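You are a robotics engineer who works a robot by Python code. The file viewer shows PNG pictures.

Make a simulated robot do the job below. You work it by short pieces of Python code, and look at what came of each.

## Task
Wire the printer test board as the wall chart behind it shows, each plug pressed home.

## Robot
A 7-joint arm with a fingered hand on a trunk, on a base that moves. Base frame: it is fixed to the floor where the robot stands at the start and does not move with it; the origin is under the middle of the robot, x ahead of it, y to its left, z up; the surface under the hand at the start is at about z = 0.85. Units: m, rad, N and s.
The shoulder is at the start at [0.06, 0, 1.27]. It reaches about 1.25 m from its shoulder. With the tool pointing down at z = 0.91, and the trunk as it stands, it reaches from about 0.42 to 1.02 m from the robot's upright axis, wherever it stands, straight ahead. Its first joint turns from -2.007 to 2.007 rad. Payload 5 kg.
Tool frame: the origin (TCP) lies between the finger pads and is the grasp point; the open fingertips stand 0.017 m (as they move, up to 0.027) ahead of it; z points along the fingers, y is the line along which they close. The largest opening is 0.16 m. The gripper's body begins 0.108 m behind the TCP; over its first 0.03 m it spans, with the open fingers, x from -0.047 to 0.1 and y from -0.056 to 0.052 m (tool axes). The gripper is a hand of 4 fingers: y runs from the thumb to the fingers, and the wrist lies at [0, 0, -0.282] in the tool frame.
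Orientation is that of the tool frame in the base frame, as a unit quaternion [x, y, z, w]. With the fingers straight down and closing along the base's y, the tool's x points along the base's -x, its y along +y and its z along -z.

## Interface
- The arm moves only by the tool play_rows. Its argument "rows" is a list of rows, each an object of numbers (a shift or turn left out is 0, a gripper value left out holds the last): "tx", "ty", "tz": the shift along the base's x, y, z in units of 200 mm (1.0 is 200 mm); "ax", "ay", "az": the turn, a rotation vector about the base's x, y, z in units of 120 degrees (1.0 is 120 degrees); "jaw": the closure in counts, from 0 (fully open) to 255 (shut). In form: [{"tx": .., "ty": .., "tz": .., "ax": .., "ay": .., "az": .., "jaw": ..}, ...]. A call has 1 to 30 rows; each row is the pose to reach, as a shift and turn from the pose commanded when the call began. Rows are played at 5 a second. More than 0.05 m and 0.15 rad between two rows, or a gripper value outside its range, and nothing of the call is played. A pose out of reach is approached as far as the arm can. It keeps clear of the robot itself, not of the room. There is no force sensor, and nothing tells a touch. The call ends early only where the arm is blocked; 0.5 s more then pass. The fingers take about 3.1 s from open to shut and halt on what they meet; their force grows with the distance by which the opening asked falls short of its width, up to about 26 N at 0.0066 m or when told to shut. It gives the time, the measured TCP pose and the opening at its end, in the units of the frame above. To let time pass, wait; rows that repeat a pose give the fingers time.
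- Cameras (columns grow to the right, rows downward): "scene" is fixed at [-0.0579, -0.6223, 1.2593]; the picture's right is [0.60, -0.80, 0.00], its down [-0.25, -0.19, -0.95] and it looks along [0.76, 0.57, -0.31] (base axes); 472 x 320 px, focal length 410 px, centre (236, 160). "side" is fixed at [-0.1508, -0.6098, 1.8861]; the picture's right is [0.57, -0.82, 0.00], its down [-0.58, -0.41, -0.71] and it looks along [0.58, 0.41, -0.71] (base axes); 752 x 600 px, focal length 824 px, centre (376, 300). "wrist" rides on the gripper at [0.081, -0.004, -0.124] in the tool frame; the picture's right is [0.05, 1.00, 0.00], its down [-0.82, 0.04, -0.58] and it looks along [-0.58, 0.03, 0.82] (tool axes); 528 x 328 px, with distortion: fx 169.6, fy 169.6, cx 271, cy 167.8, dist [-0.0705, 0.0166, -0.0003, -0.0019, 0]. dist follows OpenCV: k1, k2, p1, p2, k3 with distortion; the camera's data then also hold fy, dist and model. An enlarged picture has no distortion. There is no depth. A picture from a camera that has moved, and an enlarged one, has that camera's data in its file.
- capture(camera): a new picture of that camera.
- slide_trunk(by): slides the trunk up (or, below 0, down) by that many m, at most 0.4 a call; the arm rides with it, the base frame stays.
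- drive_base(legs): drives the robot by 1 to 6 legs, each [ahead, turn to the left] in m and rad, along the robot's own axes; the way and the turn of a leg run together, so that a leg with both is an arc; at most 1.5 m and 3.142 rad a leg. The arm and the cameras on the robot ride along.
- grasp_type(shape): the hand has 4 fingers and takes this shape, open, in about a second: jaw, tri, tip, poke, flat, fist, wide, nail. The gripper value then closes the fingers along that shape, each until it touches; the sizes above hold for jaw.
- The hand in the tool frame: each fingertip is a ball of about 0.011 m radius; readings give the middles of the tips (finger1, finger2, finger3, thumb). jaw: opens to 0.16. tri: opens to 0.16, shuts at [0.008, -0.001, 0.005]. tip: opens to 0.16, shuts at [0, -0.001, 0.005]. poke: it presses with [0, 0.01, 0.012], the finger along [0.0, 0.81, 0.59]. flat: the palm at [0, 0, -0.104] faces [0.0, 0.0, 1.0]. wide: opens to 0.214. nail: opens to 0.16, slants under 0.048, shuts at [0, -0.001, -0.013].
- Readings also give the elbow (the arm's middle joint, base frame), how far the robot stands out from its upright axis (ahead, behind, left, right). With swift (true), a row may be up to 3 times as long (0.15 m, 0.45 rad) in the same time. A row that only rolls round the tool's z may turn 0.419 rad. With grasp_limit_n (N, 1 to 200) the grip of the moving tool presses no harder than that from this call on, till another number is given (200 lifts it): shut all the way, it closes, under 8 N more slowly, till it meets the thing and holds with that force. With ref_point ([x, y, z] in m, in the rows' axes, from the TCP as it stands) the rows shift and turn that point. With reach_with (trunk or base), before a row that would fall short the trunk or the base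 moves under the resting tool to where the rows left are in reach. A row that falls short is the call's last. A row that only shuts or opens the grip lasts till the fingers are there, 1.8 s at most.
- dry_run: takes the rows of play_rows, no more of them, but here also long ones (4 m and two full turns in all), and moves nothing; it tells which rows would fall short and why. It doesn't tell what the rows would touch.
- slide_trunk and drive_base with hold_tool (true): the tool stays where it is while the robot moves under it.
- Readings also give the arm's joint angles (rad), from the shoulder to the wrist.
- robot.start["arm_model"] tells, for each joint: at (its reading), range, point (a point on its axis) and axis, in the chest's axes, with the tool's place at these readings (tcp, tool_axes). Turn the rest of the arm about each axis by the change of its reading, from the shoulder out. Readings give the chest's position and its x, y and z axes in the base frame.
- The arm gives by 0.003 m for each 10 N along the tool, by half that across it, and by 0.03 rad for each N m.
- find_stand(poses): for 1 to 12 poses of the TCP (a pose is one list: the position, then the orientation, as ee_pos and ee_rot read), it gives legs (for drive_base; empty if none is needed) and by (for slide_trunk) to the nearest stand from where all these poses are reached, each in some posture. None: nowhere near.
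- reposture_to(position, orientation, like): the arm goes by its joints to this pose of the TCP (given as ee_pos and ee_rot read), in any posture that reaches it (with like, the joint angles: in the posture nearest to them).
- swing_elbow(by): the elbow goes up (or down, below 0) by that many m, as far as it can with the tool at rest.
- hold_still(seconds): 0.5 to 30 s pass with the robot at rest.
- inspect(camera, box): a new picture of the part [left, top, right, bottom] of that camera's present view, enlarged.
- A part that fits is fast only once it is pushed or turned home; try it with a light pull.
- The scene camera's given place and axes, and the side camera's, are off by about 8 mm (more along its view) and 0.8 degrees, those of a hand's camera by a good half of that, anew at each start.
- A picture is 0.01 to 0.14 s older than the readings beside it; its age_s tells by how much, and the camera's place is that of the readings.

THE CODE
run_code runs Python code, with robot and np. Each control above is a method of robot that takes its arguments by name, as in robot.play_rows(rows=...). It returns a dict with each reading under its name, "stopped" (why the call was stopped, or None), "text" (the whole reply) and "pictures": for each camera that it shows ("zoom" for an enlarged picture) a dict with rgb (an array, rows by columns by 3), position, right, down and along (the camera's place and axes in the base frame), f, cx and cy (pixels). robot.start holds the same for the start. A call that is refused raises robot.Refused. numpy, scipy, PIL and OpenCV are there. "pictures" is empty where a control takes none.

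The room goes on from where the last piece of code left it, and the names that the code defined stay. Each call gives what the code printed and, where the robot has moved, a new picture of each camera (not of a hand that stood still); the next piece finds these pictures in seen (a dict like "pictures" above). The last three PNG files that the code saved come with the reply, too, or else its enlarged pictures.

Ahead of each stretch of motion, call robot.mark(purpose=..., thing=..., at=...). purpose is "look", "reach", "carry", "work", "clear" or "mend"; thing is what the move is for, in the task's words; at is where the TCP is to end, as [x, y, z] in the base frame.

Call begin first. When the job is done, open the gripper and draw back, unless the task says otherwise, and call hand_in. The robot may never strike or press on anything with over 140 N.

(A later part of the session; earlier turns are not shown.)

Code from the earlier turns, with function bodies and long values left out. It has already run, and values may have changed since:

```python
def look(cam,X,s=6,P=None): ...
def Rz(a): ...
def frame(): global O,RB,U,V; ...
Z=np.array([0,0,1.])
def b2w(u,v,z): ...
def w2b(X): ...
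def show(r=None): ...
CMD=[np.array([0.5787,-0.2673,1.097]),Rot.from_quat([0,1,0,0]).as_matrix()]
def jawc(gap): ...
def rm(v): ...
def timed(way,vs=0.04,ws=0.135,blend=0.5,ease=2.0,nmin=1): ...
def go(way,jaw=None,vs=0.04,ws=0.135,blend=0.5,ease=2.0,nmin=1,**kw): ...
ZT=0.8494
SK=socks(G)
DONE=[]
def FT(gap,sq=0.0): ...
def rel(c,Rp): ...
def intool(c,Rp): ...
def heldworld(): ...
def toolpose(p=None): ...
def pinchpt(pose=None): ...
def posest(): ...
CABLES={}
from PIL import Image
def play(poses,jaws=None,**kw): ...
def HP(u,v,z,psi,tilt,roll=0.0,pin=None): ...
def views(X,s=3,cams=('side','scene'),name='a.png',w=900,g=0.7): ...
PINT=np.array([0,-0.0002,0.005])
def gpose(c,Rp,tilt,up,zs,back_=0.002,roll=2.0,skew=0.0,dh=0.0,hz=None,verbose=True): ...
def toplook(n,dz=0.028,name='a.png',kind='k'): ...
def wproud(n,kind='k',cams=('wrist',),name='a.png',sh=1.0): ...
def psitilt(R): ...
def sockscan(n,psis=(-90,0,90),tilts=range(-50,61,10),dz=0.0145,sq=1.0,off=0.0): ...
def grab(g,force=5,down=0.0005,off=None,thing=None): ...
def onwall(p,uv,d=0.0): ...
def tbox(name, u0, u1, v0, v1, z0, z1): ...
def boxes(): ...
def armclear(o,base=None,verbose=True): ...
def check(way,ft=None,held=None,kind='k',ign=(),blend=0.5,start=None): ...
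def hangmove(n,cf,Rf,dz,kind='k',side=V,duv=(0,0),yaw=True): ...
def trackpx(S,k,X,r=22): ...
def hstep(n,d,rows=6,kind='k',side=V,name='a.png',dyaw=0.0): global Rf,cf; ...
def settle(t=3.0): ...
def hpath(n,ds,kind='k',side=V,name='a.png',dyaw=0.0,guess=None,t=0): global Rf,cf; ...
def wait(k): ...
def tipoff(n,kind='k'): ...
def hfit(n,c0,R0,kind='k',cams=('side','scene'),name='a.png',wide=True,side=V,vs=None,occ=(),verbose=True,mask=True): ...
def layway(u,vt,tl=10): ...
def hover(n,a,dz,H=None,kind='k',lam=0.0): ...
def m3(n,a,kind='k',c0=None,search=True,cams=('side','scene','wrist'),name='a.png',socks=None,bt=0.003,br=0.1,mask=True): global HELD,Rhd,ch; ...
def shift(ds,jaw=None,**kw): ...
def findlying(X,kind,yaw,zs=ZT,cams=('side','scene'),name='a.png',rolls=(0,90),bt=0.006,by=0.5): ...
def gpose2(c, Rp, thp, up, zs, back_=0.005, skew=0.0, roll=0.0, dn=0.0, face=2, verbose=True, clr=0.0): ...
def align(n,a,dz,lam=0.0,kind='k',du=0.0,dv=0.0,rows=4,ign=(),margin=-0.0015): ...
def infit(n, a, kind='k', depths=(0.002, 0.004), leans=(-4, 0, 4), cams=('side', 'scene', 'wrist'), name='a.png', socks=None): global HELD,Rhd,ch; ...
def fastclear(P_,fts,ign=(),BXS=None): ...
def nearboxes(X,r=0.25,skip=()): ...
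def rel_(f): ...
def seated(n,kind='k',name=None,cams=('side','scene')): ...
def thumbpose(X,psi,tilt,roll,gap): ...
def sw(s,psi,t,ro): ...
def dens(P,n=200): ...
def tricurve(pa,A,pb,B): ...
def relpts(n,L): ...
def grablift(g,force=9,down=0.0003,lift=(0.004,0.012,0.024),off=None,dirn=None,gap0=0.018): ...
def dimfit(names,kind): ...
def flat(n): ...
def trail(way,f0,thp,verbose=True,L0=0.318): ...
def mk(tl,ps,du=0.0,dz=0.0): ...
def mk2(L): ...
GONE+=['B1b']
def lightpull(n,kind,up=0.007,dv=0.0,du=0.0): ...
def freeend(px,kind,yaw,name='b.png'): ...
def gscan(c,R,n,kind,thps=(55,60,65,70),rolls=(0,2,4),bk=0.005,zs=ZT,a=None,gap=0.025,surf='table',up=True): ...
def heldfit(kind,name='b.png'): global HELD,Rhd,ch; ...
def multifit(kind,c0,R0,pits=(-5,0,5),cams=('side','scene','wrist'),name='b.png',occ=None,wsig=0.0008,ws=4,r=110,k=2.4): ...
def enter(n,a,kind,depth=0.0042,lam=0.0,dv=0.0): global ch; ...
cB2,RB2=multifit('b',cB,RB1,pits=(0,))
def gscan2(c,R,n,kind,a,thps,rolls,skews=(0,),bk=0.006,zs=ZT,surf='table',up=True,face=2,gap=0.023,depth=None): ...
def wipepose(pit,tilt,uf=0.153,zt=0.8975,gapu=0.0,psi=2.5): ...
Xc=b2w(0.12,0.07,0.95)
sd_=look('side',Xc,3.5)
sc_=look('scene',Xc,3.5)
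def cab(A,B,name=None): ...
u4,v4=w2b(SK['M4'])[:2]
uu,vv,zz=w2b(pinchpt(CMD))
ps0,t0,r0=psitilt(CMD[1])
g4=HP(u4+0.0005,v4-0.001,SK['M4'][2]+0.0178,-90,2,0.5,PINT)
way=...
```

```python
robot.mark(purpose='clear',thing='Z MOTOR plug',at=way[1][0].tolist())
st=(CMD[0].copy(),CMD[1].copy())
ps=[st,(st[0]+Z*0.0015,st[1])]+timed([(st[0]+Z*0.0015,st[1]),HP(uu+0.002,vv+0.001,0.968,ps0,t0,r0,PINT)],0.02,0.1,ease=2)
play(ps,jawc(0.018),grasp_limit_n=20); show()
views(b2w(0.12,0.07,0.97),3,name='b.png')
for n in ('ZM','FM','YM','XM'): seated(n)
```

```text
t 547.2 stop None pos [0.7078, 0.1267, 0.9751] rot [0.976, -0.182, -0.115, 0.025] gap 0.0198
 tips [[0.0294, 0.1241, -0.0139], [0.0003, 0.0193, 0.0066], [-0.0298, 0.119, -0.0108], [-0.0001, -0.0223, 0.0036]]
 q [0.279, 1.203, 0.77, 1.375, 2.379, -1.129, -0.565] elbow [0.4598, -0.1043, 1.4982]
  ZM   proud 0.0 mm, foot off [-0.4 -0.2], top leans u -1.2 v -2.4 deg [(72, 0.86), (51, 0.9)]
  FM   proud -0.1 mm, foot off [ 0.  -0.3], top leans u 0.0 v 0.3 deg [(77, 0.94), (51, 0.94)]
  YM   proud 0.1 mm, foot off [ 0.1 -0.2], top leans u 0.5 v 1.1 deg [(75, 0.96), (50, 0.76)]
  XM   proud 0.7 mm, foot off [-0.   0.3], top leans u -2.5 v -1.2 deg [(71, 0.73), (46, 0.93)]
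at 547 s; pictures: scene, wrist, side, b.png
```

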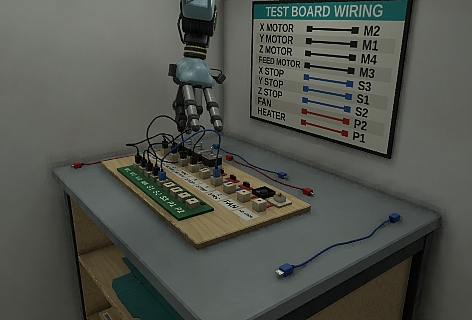

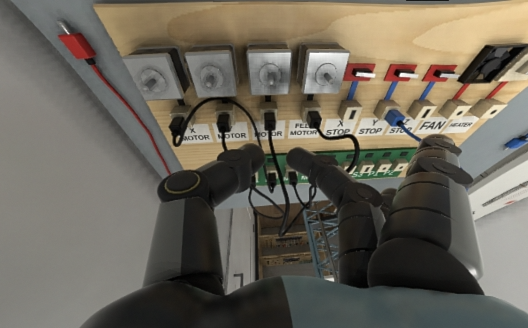

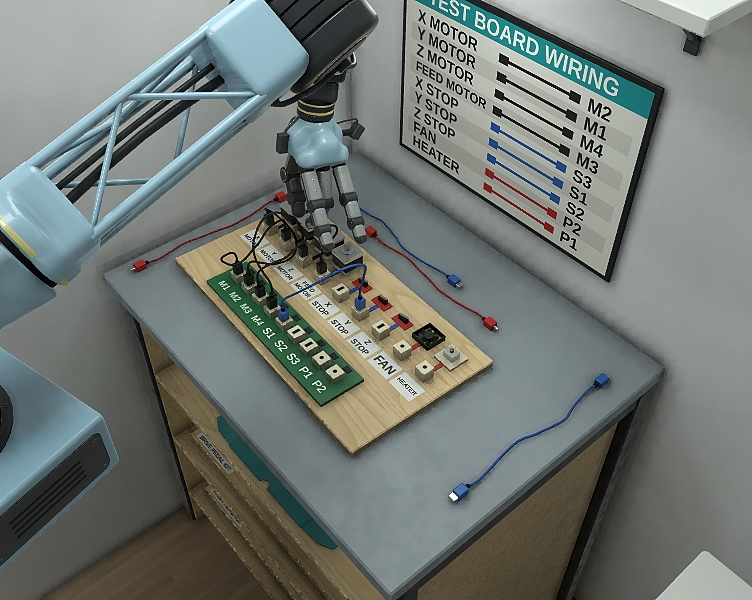

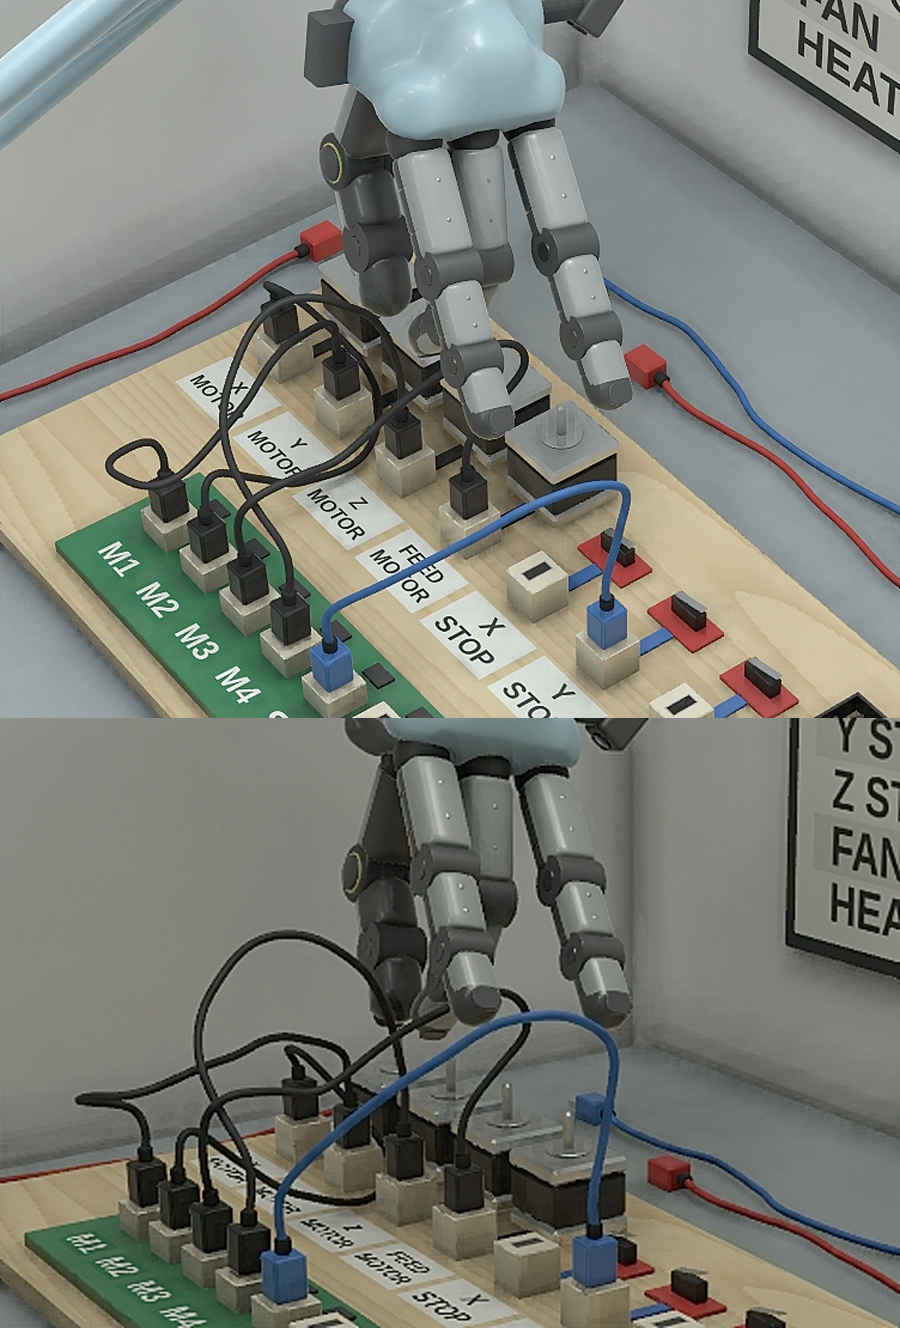

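```python
robot.mark(purpose='mend',thing='re-press the M4 plug',at=g4[0].tolist())
ps=timed([tuple(CMD)]+way[1:],0.025,0.12,ease=2.5)
r=play(ps,jawc(0.026)); show()
print((pinchpt(toolpose())-SK['M4'])@RB*1e3,(posest()@RB*1e3).round(1))
views(b2w(0.02,0.03,0.95),3.5,name='b.png')
h,im=seated('M4'); Image.fromarray(im).save('a.png')
```

```text
t 552.1 stop None pos [0.566, 0.0901, 0.9093] rot [-0.593, 0.805, -0.006, -0.018] gap 0.0272
 tips [[0.0294, 0.1241, -0.0139], [0.0002, 0.0242, 0.0056], [-0.0298, 0.119, -0.0108], [-0.0006, -0.0248, 0.0031]]
 q [0.063, 0.937, 0.283, 1.958, 2.4, -0.386, 1.117] elbow [0.4212, -0.0146, 1.6136]
[-1.1668  0.1975 19.8848] [1.2 1.  1.3]
  M4   proud 0.7 mm, foot off [ 0.1 -0.1], top leans u 2.8 v 0.5 deg [(79, 0.89), (42, 0.88)]
at 552 s; pictures: scene, wrist, side, b.png, a.png
```

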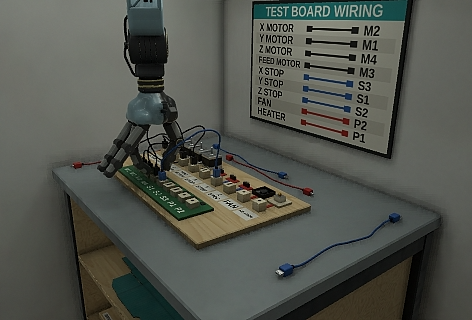

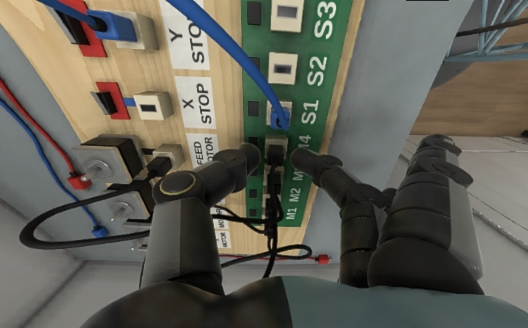

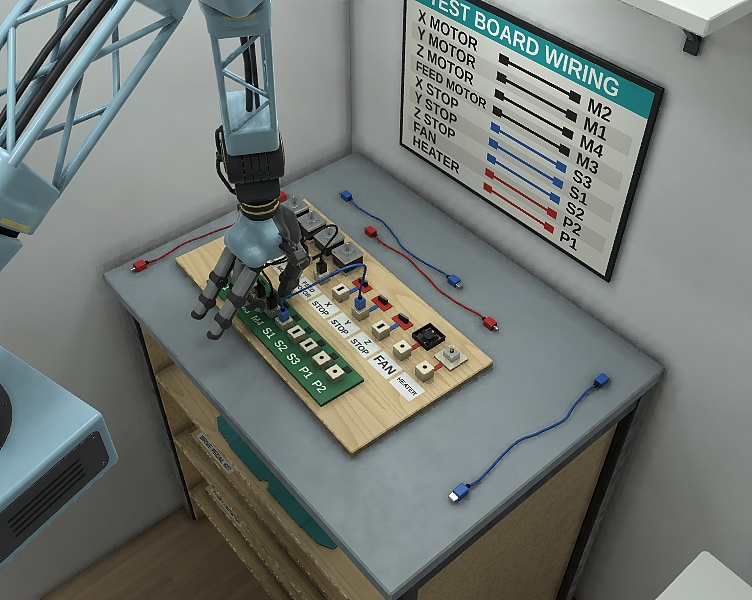

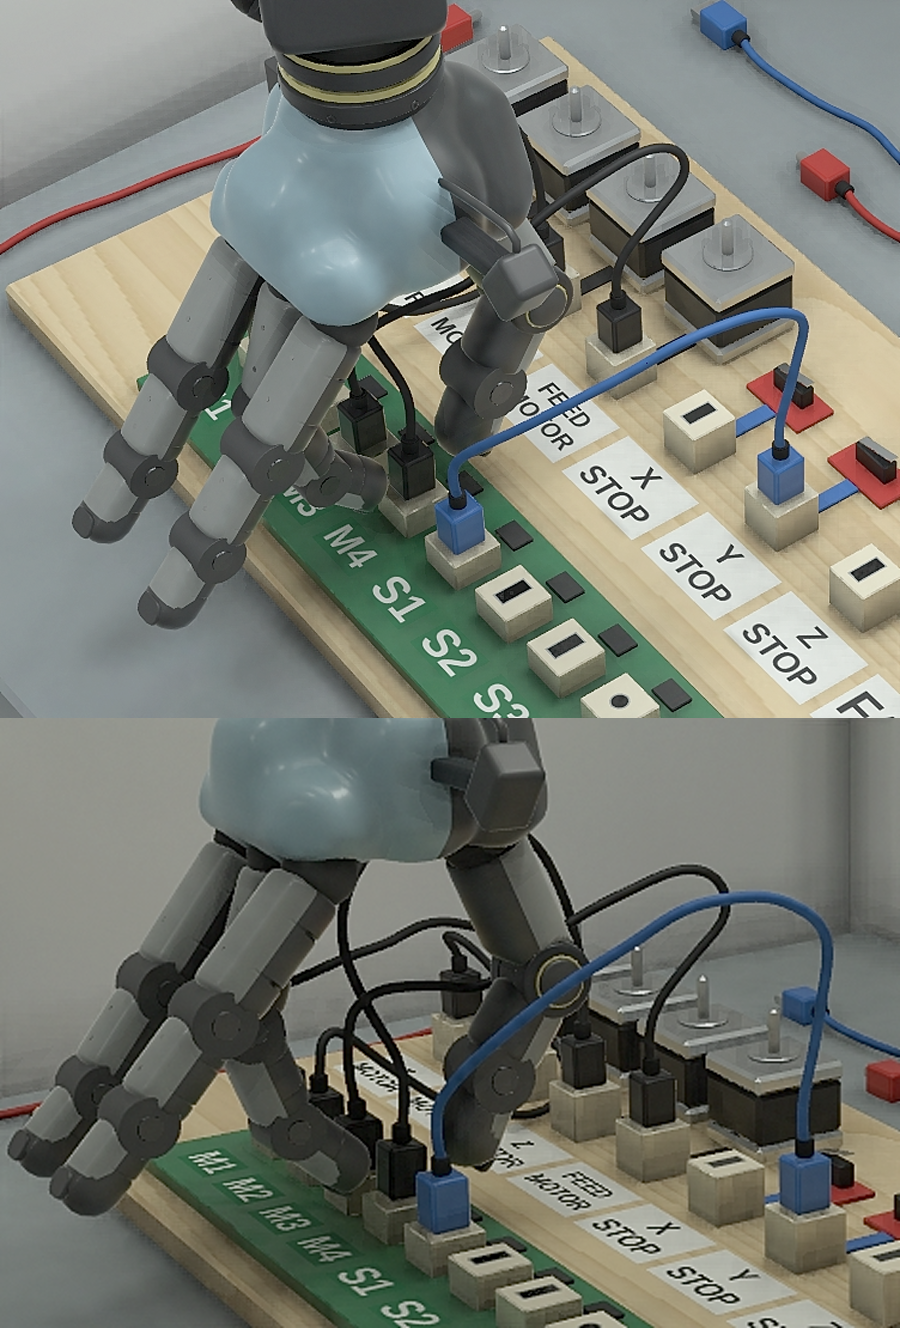

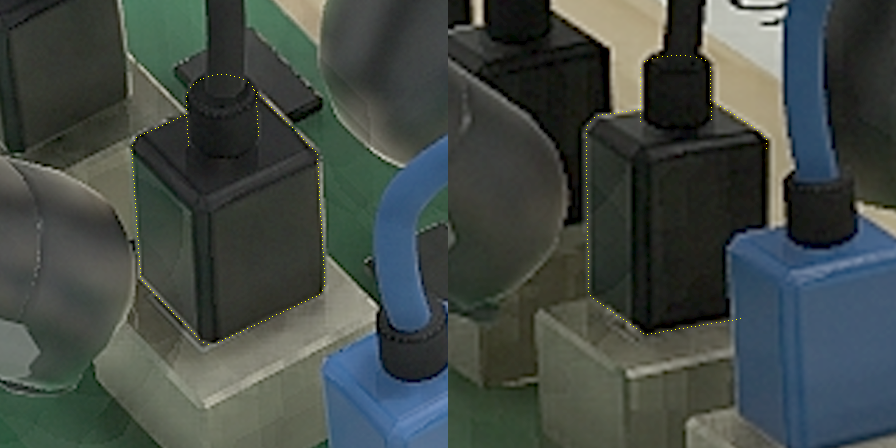

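```python
robot.mark(purpose='mend',thing='pinch and press the M4 plug home again',at=(CMD[0]-Z*0.009).tolist())
p0=CMD[0]+U*0.0012-Z*0.003; R0=CMD[1].copy()
play([(p0,R0)]*2,[jawc(0.017),255],grasp_limit_n=19)
play([(p0-Z*0.0068*f-U*0.0008*f,R0) for f in(0.15,0.4,0.68,0.9,1.0)]); show()
print((pinchpt(toolpose())-SK['M4'])@RB*1e3)
h,im=seated('M4'); Image.fromarray(im).save('a.png')
```

```text
t 554.8 stop None pos [0.5657, 0.0909, 0.9033] rot [-0.594, 0.804, -0.008, -0.017] gap 0.0121
 tips [[0.03, 0.0934, 0.0034], [0.0002, 0.016, 0.0058], [-0.0295, 0.0959, 0.0045], [0.0, -0.0158, 0.0029]]
 q [0.058, 0.948, 0.278, 1.951, 2.395, -0.379, 1.122] elbow [0.4222, -0.0137, 1.6098]
[-0.5724  1.003  12.9291]
  M4   proud 0.2 mm, foot off [-0.1 -0.1], top leans u 1.0 v -1.6 deg [(47, 0.81), (29, 0.93)]
at 555 s; pictures: scene, wrist, side, a.png
```

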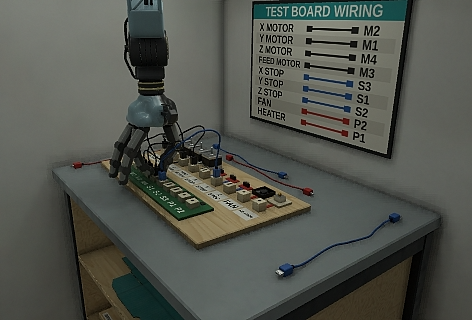

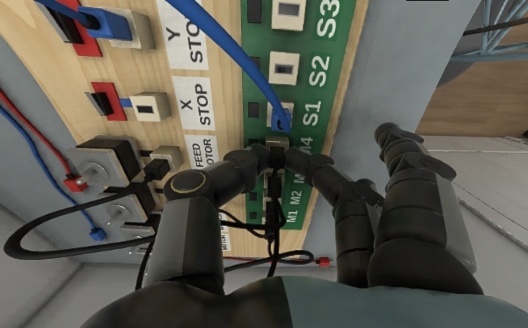

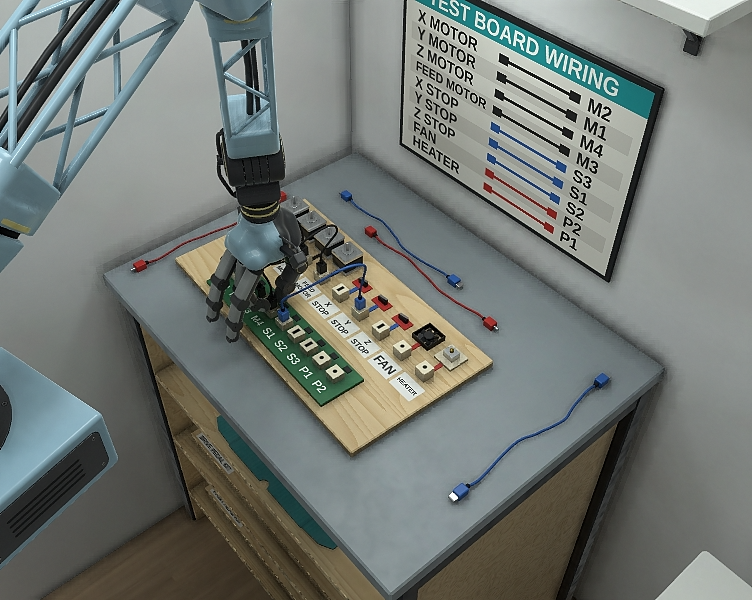

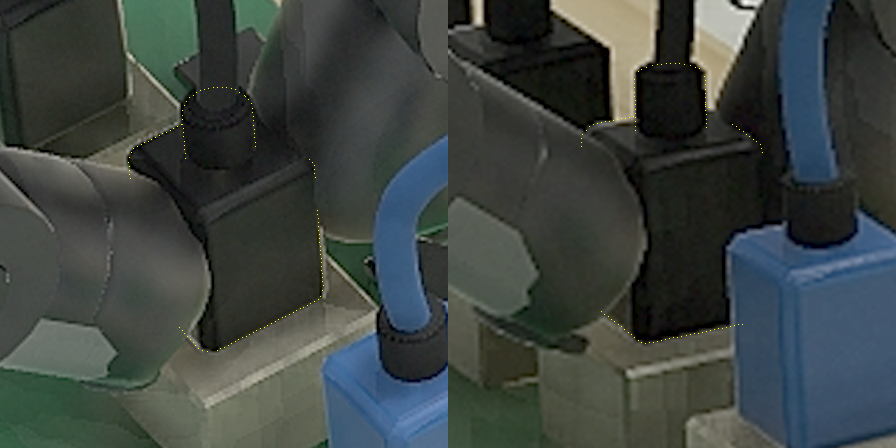

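```python
r=shift([(-0.4,0,-1),(-0.9,0,-2.2),(-1,0,-2.8)],255,grasp_limit_n=22); show()
h,im=seated('M4')
lightpull('M4','k',0.0085,0,0.0015)
print((pinchpt(toolpose())-SK['M4'])@RB*1e3,(posest()@RB*1e3).round(1))
```

```text
t 555.5 stop None pos [0.5666, 0.0904, 0.9038] rot [-0.594, 0.804, -0.008, -0.017] gap 0.0129
 tips [[0.0298, 0.0947, 0.0038], [-0.0002, 0.0155, 0.0049], [-0.0302, 0.0955, 0.0053], [0.0, -0.0158, 0.0029]]
 q [0.056, 0.948, 0.274, 1.953, 2.393, -0.375, 1.124] elbow [0.4206, -0.0142, 1.6088]
  M4   proud -0.1 mm, foot off [-0.1 -0.2], top leans u 0.0 v -0.9 deg [(48, 0.79), (28, 0.93)]
t 556.8 stop None pos [0.5671, 0.0889, 0.9054] rot [-0.593, 0.805, -0.006, -0.019] gap 0.0113
 tips [[0.0301, 0.1065, -0.0011], [-0.0001, 0.018, 0.0068], [-0.0295, 0.1064, -0.001], [0.0005, -0.0174, 0.0041]]
 q [0.061, 0.944, 0.279, 1.955, 2.395, -0.382, 1.122] elbow [0.4243, -0.0138, 1.6093]
  M4   proud -0.1 mm, foot off [-0.3 -0.3], top leans u 0.9 v 0.1 deg [(61, 0.72), (30, 0.97)]
[-0.137   0.9818 13.6824] [1.1 0.3 1.1]
at 557 s; pictures: scene, wrist, side, a.png
```

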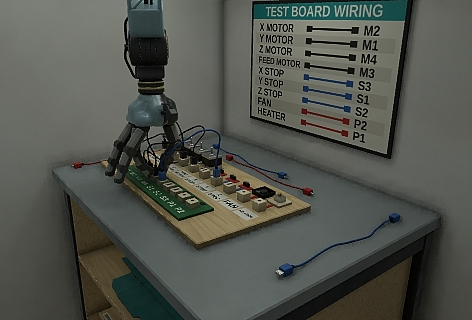

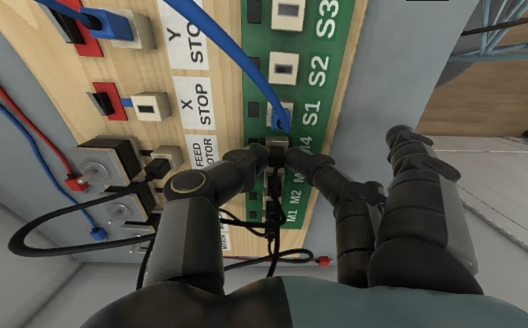

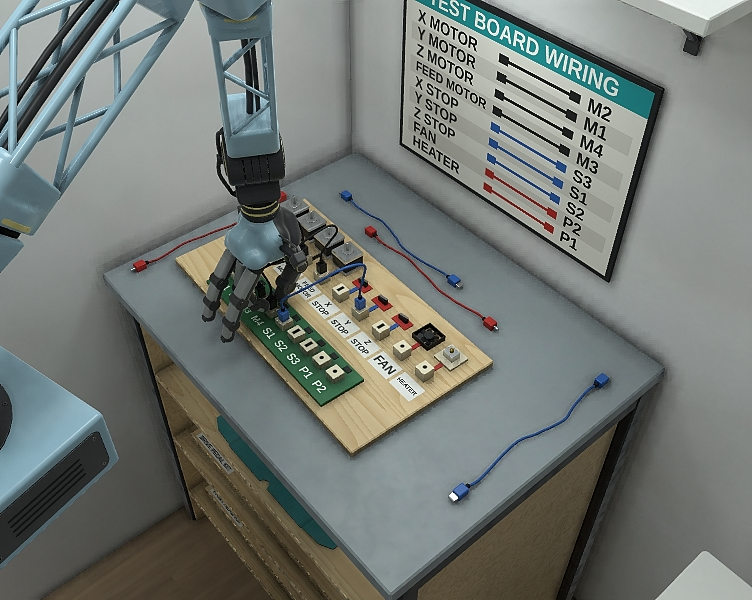

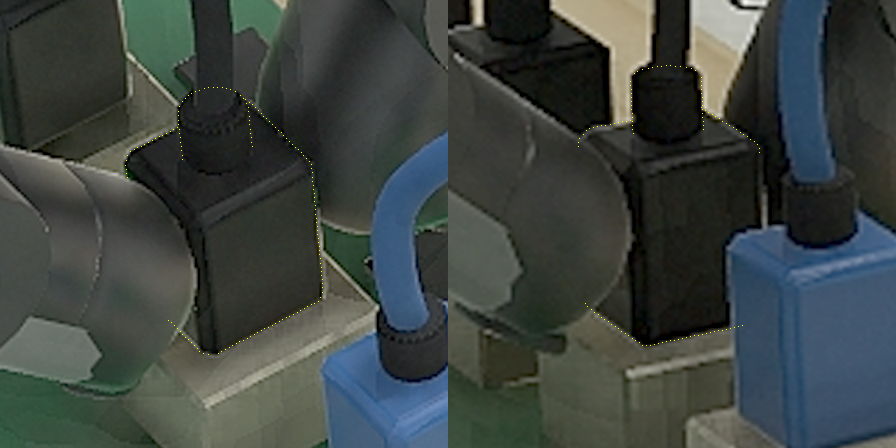

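```python
print(DONE)
gB=gpose(cB2,RB2,54,False,ZT,0.0058,0); pre=(gB[0]+Z*0.022,gB[1])
uu,vv,zz=w2b(pinchpt(CMD))
way=[HP(uu,vv-0.002,0.96,-90,2,0.5,PINT),HP(uu-0.005,vv-0.004,1.035,-90,2,0.5,PINT),HP(-0.03,-0.09,1.05,-70,-8,2,PINT),HP(0.0,-0.32,0.99,-18,-40,1,PINT),HP(0.022,-0.408,0.925,1,-53,0,PINT),pre]
ck=check(way,FT(0.025)); print(ck); assert ck[0]>0 and ck[1]>0.03 and ck[2]
robot.mark(purpose='clear',thing='M4 plug',at=way[1][0].tolist())
st=(CMD[0].copy(),CMD[1].copy())
play([st,(st[0]+Z*0.0015,st[1])],jawc(0.025),grasp_limit_n=20)
robot.mark(purpose='reach',thing='near plug of the second blue lead',at=gB[0].tolist())
r=go(way,jawc(0.025),vs=0.035,ws=0.12); show()
views(b2w(0.06,0.05,0.93),3,name='a.png',cams=('scene',))
cB2,RB2=multifit('b',cB2,RB2,pits=(0,))
```

```text
['M2', 'XM', 'M1', 'YM', 'M4', 'M3', 'FM', 'S1', 'YS', 'ZM']
  pinch 13.8 mm over surface, 6.8 over plug axis; lowest {'finger': np.float64(0.3), 'thumb': np.float64(-0.0), 'idle': np.float64(-10.4)} thetap 54
  clearance mm: finger/plugM4 4.2@0, thumb/plugM4 6.2@0, finger/stubM4 8.5@0, thumb/stubM4 9.9@3, finger/sockM4 11.4@0, fingernail/sockM4 11.9@0 of 107
  cables: ['K4 thumbmid 6@0', 'K3 finger 10@1']
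  sim end [ 0.91  1.52  0.73  1.15  2.29 -1.77 -1.35] err 0.0000 margin j6 0.24 maxstep 0.11 elbow Vt -0.33..0.08
  arm clearance mm: wristj/backwall 133@34, wristj/table 144@34, wristj/chart 145@34 of 35
  dry 18 rows: every row is in reach
(0.0042, 0.1328, True)
t 563.6 stop None pos [0.463, -0.347, 0.889] rot [0.884, -0.116, -0.449, -0.062] gap 0.0231
 tips [[0.0302, 0.1261, -0.015], [-0.0003, 0.0233, 0.0066], [-0.03, 0.1238, -0.0153], [0.0, -0.025, 0.0042]]
 q [0.916, 1.525, 0.735, 1.147, 2.292, -1.768, -1.353] elbow [0.32, -0.3785, 1.3423]
  uvz [ 0.0231 -0.4135  0.8562] ypr [-177.4    0.3    0.6] [(125, 0.87), (98, 0.91), (106, 0.76)] [278] wcam [-0.4  1.2  0. ]
at 564 s; pictures: scene, wrist, side, a.png, b.png
```

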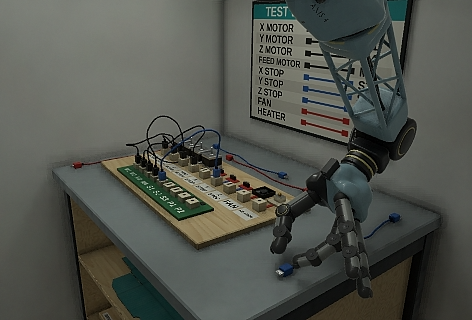

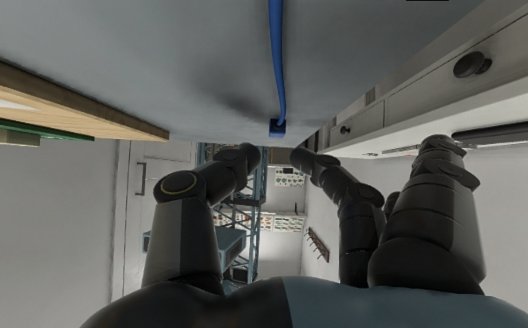

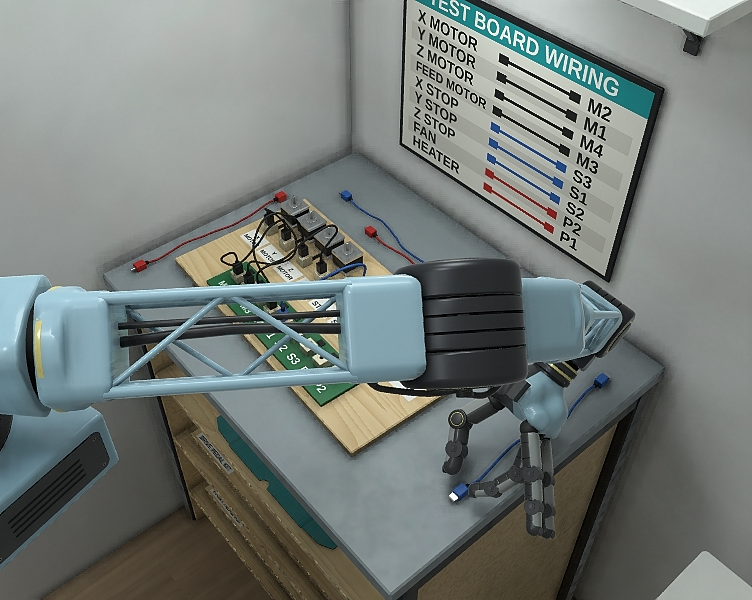

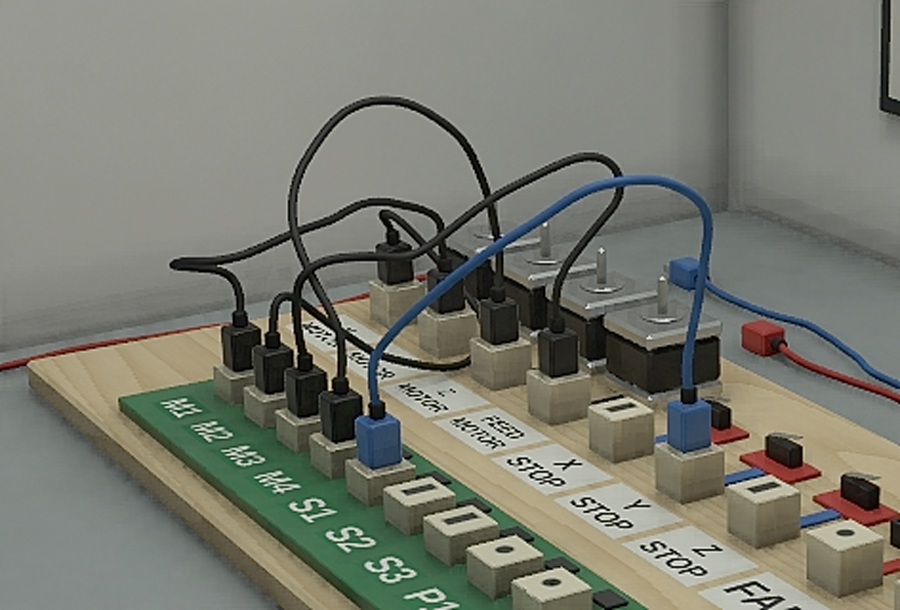

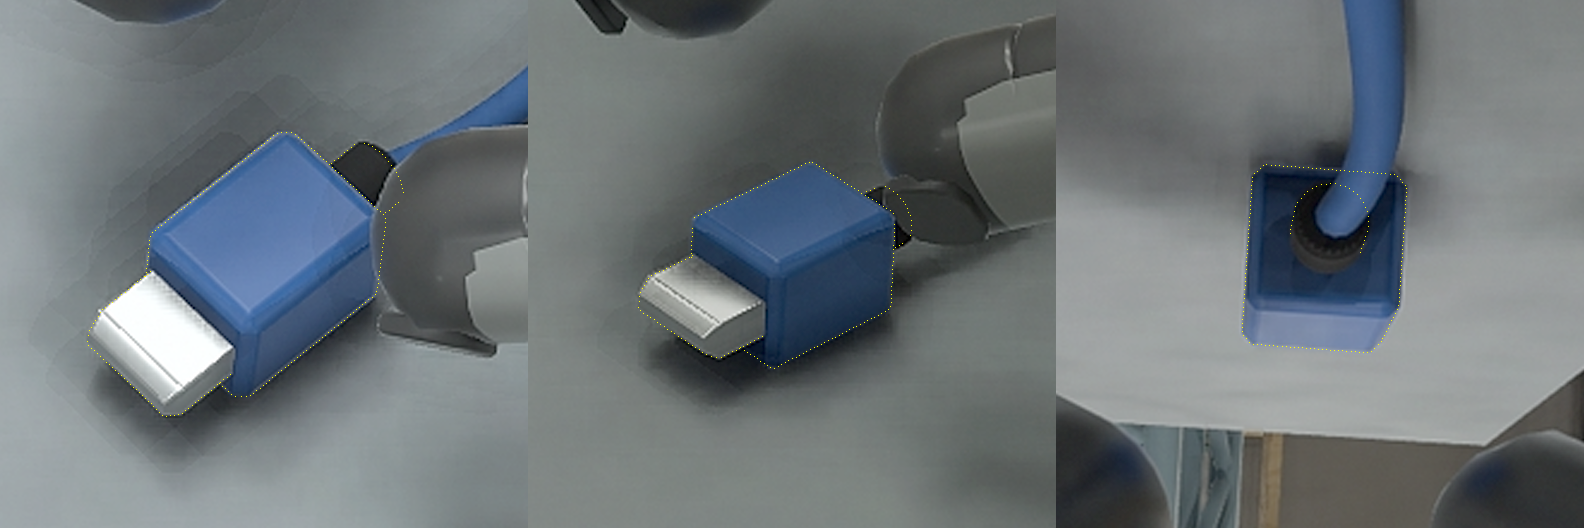

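```python
gB=gpose(np.r_[cB2[:2],ZT+0.0069],Rz(np.arctan2(RB2[1,0],RB2[0,0])),54,False,ZT,0.0058,0); GONE+=['B2a']
robot.mark(purpose='reach',thing='near plug of the second blue lead',at=gB[0].tolist())
HELD=(gB[1].T@(cB2-gB[0]),gB[1].T@RB2)
grablift(gB,7,down=0.001,lift=(0.004,0.012,0.026))
c0,R0=heldworld(); ch,Rhd=multifit('b',c0,R0); rel(ch,Rhd); HELD=intool(ch,Rhd)
Ph=hover('S2',V,0.010,HELD,'b'); print(np.round(psitilt(Ph[1]),1))
L=[(0.025,-0.405,0.99,0,-42,1),(-0.01,-0.385,1.09,-10,-27,2),(-0.10,-0.345,1.14,-35,-14,6),(-0.162,-0.27,1.145,-65,-5,11),(-0.158,-0.175,1.13,-88,5,12),(-0.125,-0.11,1.07,-98,15,7),(-0.07,-0.065,1.0,-97,25,2)]
w_=[HP(*x,PINT) for x in L]+[(Ph[0]+Z*0.028-U*0.012-V*0.006,rm(U*np.radians(5))@Ph[1]),Ph]
T=trail(w_,(0.338,-0.401),50,L0=0.325); print(check(w_,held=HELD,kind='b'))
```

```text
pinch 13.8 mm over surface, 6.9 over plug axis; lowest {'finger': np.float64(0.3), 'thumb': np.float64(-0.0), 'idle': np.float64(-10.4)} thetap 54
  off [0.3 0.3 0.1]
  at grasp rel. plan [ 0.7 -0.5  0.7] in tool [-0.2  0.5 -0.9]
t 566.4 stop None pos [0.4639, -0.349, 0.8912] rot [0.885, -0.115, -0.446, -0.06] gap 0.0136
 tips [[0.0294, 0.1072, -0.0023], [0.0003, 0.0153, 0.0065], [-0.0292, 0.113, -0.0046], [0.0007, -0.0206, 0.0046]]
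 q [0.92, 1.52, 0.738, 1.15, 2.288, -1.768, -1.351] elbow [0.32, -0.3783, 1.3447]
  uvz [ 0.0226 -0.4129  0.8808] ypr [-178.5   -0.3    0.7] [(110, 0.7), (84, 0.86), (87, 0.72)] [146, 208, 211] wcam [-1.9 -0.2 -0. ]
  finger, thumb in plug frame [-6.6 19.   6.3] [ -7.8 -16.9   7.7]
[-89.1  36.6   0.9]
    [ 0.028 -0.413  0.894  0.338 -0.401  2.218]
    [ 0.025 -0.407  0.965  0.33  -0.401  1.049]
    [ 0.01  -0.396  1.033  0.277 -0.401 -1.027]
    [-0.024 -0.379  1.093  0.184 -0.396 -4.711]
    [ -0.084  -0.349   1.129   0.059  -0.379 -11.517]
    [ -0.133  -0.304   1.143  -0.038  -0.348 -24.435]
    [ -0.159  -0.243   1.14   -0.092  -0.311 -45.643]
    [ -0.154  -0.174   1.123  -0.109  -0.287 -68.366]
    [ -0.127  -0.119   1.076  -0.109  -0.287 -83.76 ]
    [ -0.091  -0.082   1.027  -0.109  -0.287 -94.943]
    [  -0.048   -0.052    0.979   -0.108   -0.283 -104.674]
    [  -0.004   -0.028    0.922   -0.099   -0.258 -112.613]
  clearance mm: HELD/sockS2 10.0@135, thumbDIP/stubS1 15.5@135, thumb/stubS1 15.8@135, thumb/plugS1 16.6@135, finger/plugS1 19.7@135, finger/stubS1 20.8@135 of 136
  cables: ['B1 thumb -12@130']
  sim end [-0.02  1.06  0.37  1.81  2.12 -1.07  1.43] err 0.0000 margin j4 0.15 maxstep 0.13 elbow Vt -0.35..0.14
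  arm clearance mm: wristj/shelf 99@10, wristj/bracketR 118@6, wristj/backwall 140@0 of 46
  dry 23 rows: every row is in reach
(0.01, 0.0985, True)
at 566 s; pictures: scene, wrist, side, b.png
```

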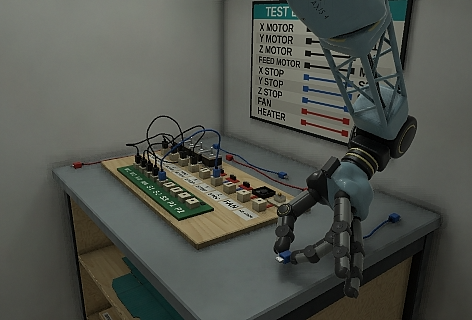

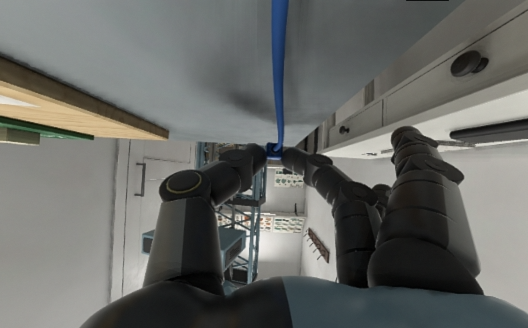

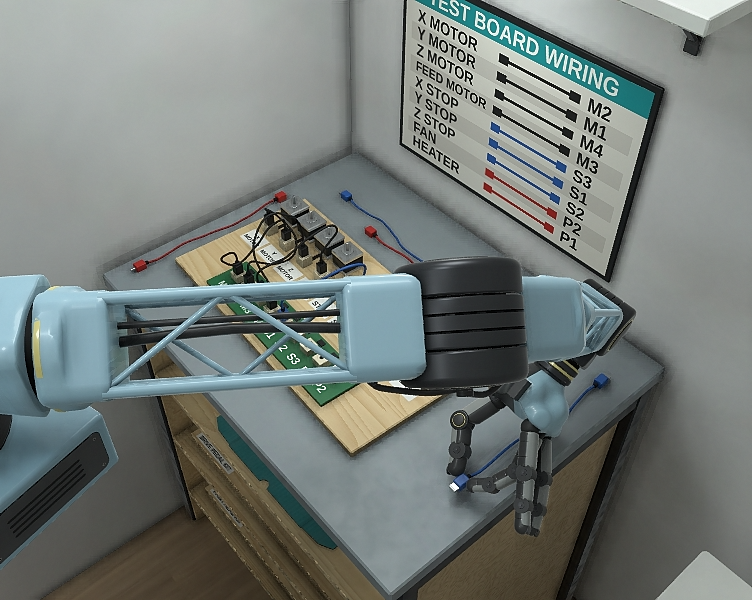

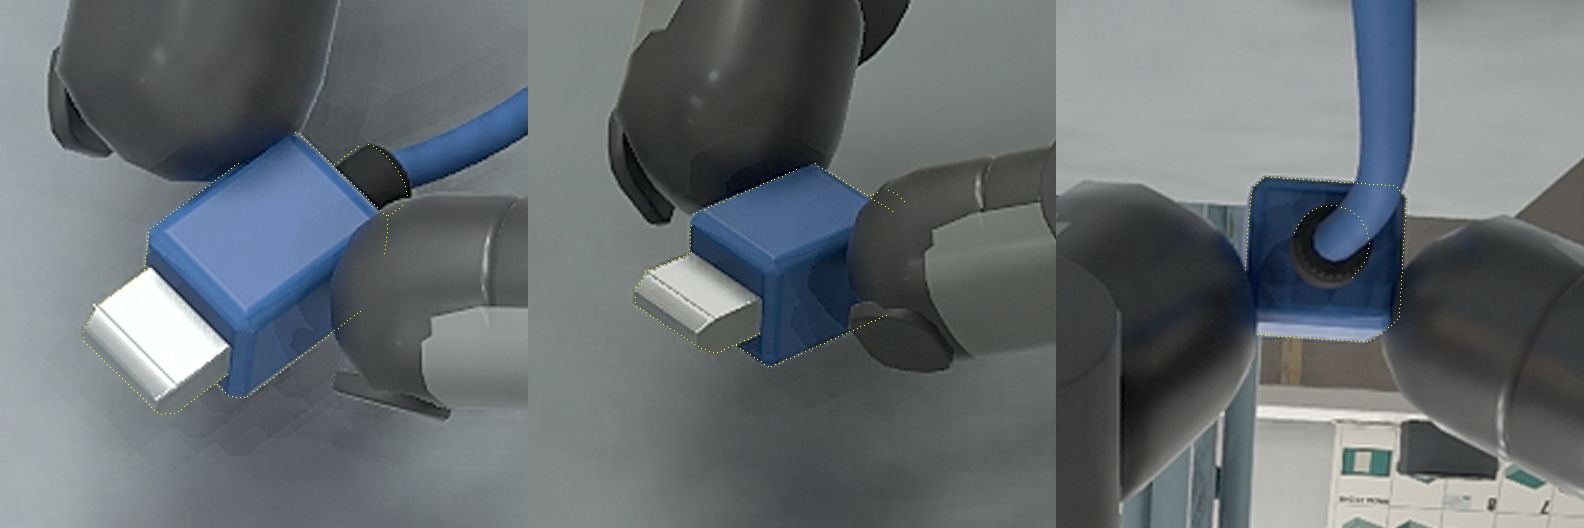

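```python
L=[(0.025,-0.405,0.99,0,-42,1),(-0.015,-0.385,1.09,-10,-27,2),(-0.11,-0.345,1.14,-35,-14,7),(-0.170,-0.265,1.15,-65,-5,12),(-0.166,-0.175,1.135,-88,5,13),(-0.10,-0.138,1.065,-98,17,7),(-0.028,-0.115,0.99,-95,28,2),(-0.005,-0.065,0.948,-90,34,1)]
w_=[HP(*x,PINT) for x in L]+[Ph]
T=trail(w_,(0.338,-0.401),50,L0=0.325); ck=check(w_,held=HELD,kind='b'); print(ck); assert ck[0]>0.005 and ck[2]
robot.mark(purpose='carry',thing='blue lead plug to S2',at=Ph[0].tolist())
r=go(w_,255,vs=0.034,ws=0.11,grasp_limit_n=7); show(); GONE+=['B2b']
m3('S2',V,'b',bt=0.005,br=0.2)
views(b2w(0.03,-0.02,0.95),3,name='b.png')
```

```text
[ 0.028 -0.413  0.894  0.338 -0.401  2.217]
    [ 0.025 -0.407  0.965  0.33  -0.401  1.046]
    [ 0.008 -0.396  1.033  0.275 -0.401 -1.017]
    [-0.032 -0.378  1.096  0.172 -0.396 -4.948]
    [ -0.089  -0.351   1.128   0.058  -0.38  -10.929]
    [ -0.143  -0.301   1.145  -0.055  -0.344 -25.885]
    [ -0.168  -0.237   1.145  -0.115  -0.299 -49.778]
    [ -0.151  -0.17    1.119  -0.126  -0.283 -77.76 ]
    [ -0.105  -0.142   1.071  -0.126  -0.283 -98.39 ]
    [  -0.053   -0.123    1.016   -0.126   -0.283 -114.514]
    [  -0.016   -0.089    0.968   -0.126   -0.283 -119.611]
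    [  -0.004   -0.028    0.922   -0.111   -0.253 -115.534]
  clearance mm: HELD/sockS2 10.0@137, thumbDIP/stubS1 15.5@137, thumb/stubS1 15.8@137, thumb/plugS1 16.6@137, finger/plugS1 19.7@137, finger/stubS1 20.8@137 of 138
  cables: ['B1 thumbmid -13@128']
  sim end [-0.    1.07  0.39  1.81  2.1  -1.08  1.43] err 0.0000 margin j4 0.14 maxstep 0.13 elbow Vt -0.35..0.13
  arm clearance mm: wristj/shelf 101@10, wristj/bracketR 119@6, wristj/backwall 140@0 of 46
  dry 24 rows: every row is in reach
(0.01, 0.1011, True)
t 572.9 stop None pos [0.5433, 0.0346, 0.9252] rot [-0.569, 0.759, -0.184, -0.259] gap 0.013
 tips [[0.0301, 0.1028, 0.0012], [0.0003, 0.0153, 0.0065], [-0.03, 0.1116, -0.0043], [0.0001, -0.0188, 0.0036]]
 q [0.096, 1.114, 0.525, 1.81, 2.002, -1.182, 1.489] elbow [0.4562, -0.0227, 1.5376]
  wrist fix [-0.11 -0.3   0.37] [-0.01 -0.02 -0.11] {'S3': 0.03, 'P1': 0.01, 'P2': 0.02}
scores [np.float64(0.425)]
uvz [-0.0029 -0.0347  0.9139] yaw(board),pitch,roll [ 72.9  81.6 -17.8] low 0.8948 wcam [-0.  0.  0.] sd [0.09 0.08 0.14] [0.7 0.4 0.3] [(90, 0.57), (72, 0.64), (143, 0.54)] 8s
  tip - slot (u,v,z) mm [-2.08  3.86  9.55] side tilt -2.5 twist -0.5 lean 8.0 hand tilt 36.6
  finger, thumb in plug frame [-6.3 16.8  6.4] [ -6.2 -17.4   8.5]
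at 573 s; pictures: scene, wrist, side, a.png, b.png
```

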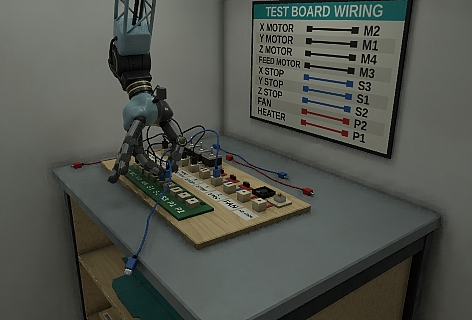

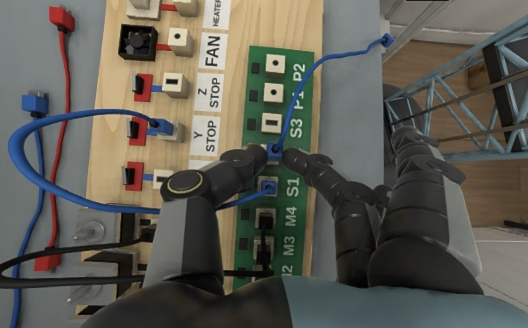

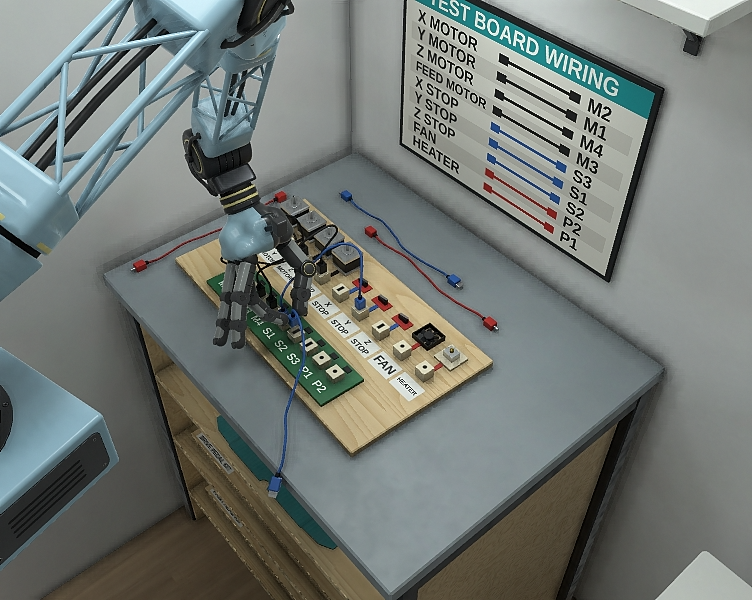

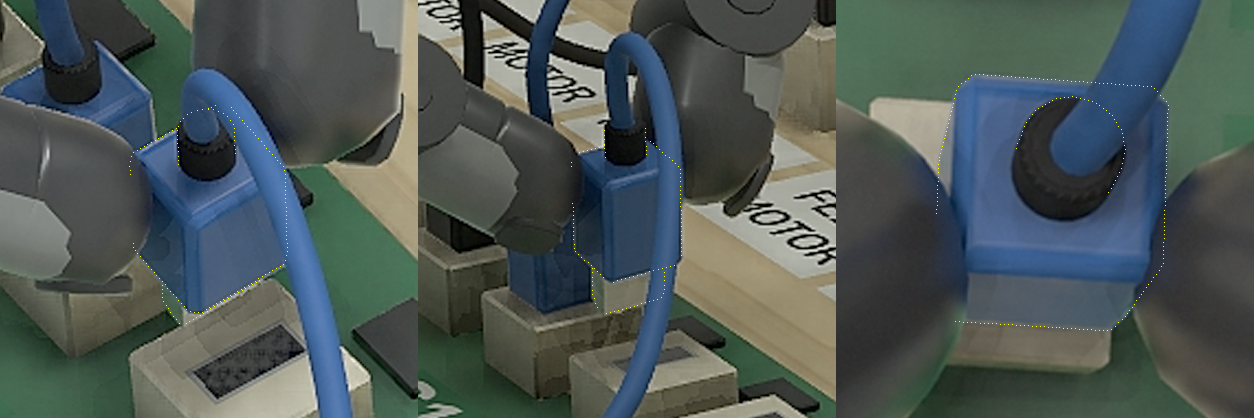

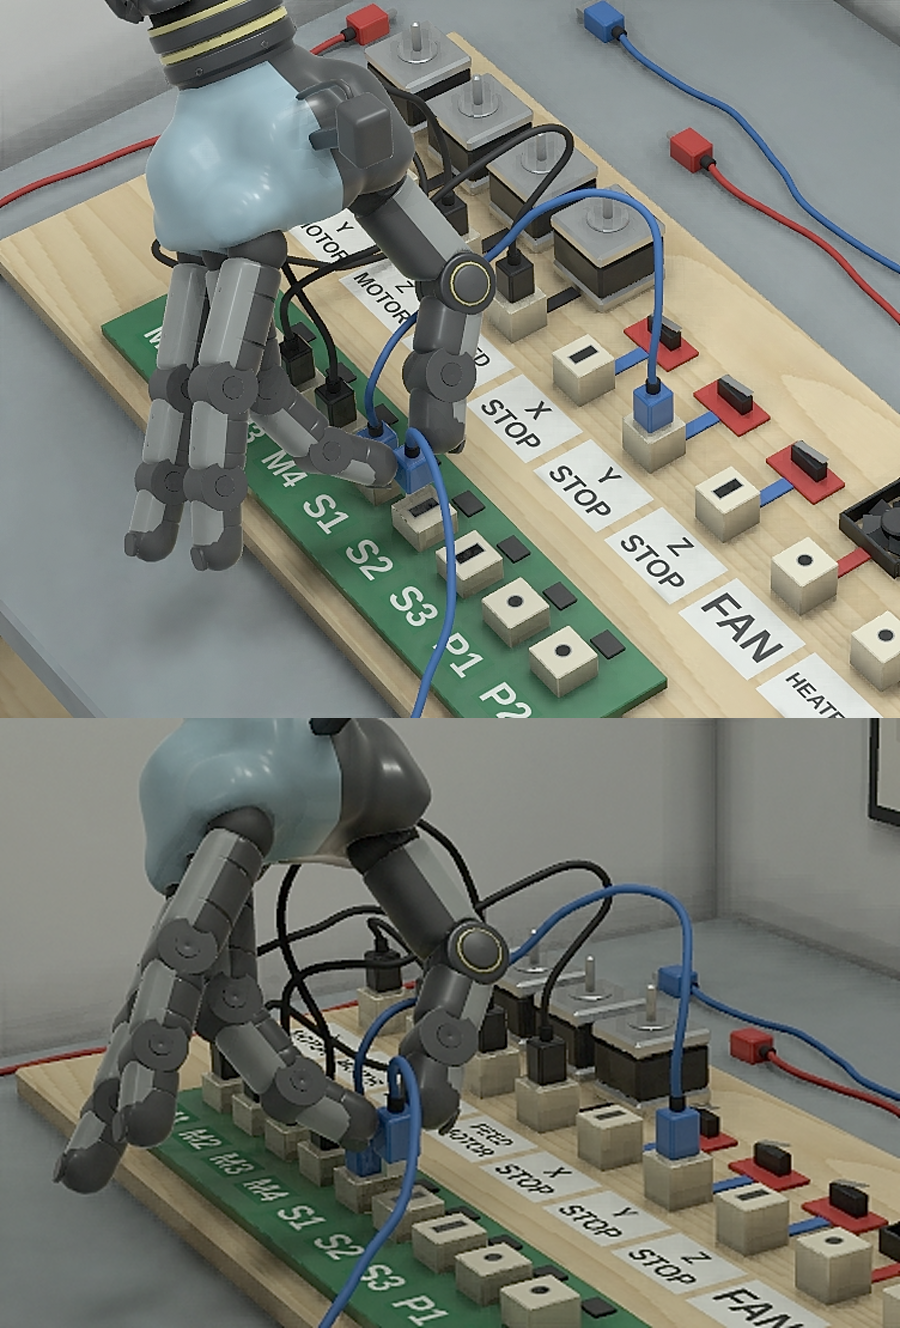

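```python
robot.mark(purpose='carry',thing='blue lead plug into S2',at=(CMD[0]-Z*0.01).tolist())
align('S2',V,0.0025,0.0,'b'); show()
m3('S2',V,'b',search=False)
```

```text
clearance mm: thumb/plugS1 11.9@6, thumbDIP/stubS1 12.5@1, thumb/stubS1 13.2@0, fingernail/sockS2 15.1@6 of 7
t 575.1 stop None pos [0.5472, 0.0327, 0.9187] rot [-0.556, 0.737, -0.207, -0.322] gap 0.013
 tips [[0.0289, 0.109, -0.0033], [0.0003, 0.0153, 0.0065], [-0.0302, 0.1134, -0.0065], [0.0001, -0.0188, 0.0036]]
 q [0.031, 1.185, 0.492, 1.698, 2.051, -1.323, 1.44] elbow [0.4701, 0.0046, 1.5036]
  wrist fix [0. 0. 0.] [0. 0. 0.] {'P1': 0.85, 'P2': 0.89}
uvz [ 0.0017 -0.035   0.9074] yaw(board),pitch,roll [130.3  87.4  39.6] low 0.8882 wcam [0. 0. 0.] sd [0.08 0.06 0.15] [1.  0.5 0.4] [(93, 0.28), (73, 0.3), (145, 0.39)] 2s
  tip - slot (u,v,z) mm [1.17 1.56 2.85] side tilt 1.6 twist -0.7 lean 2.0 hand tilt 44.5
  finger, thumb in plug frame [-6.4 16.5  6.5] [ -7.3 -17.6   8.4]
at 578 s; pictures: scene, wrist, side, a.png
```

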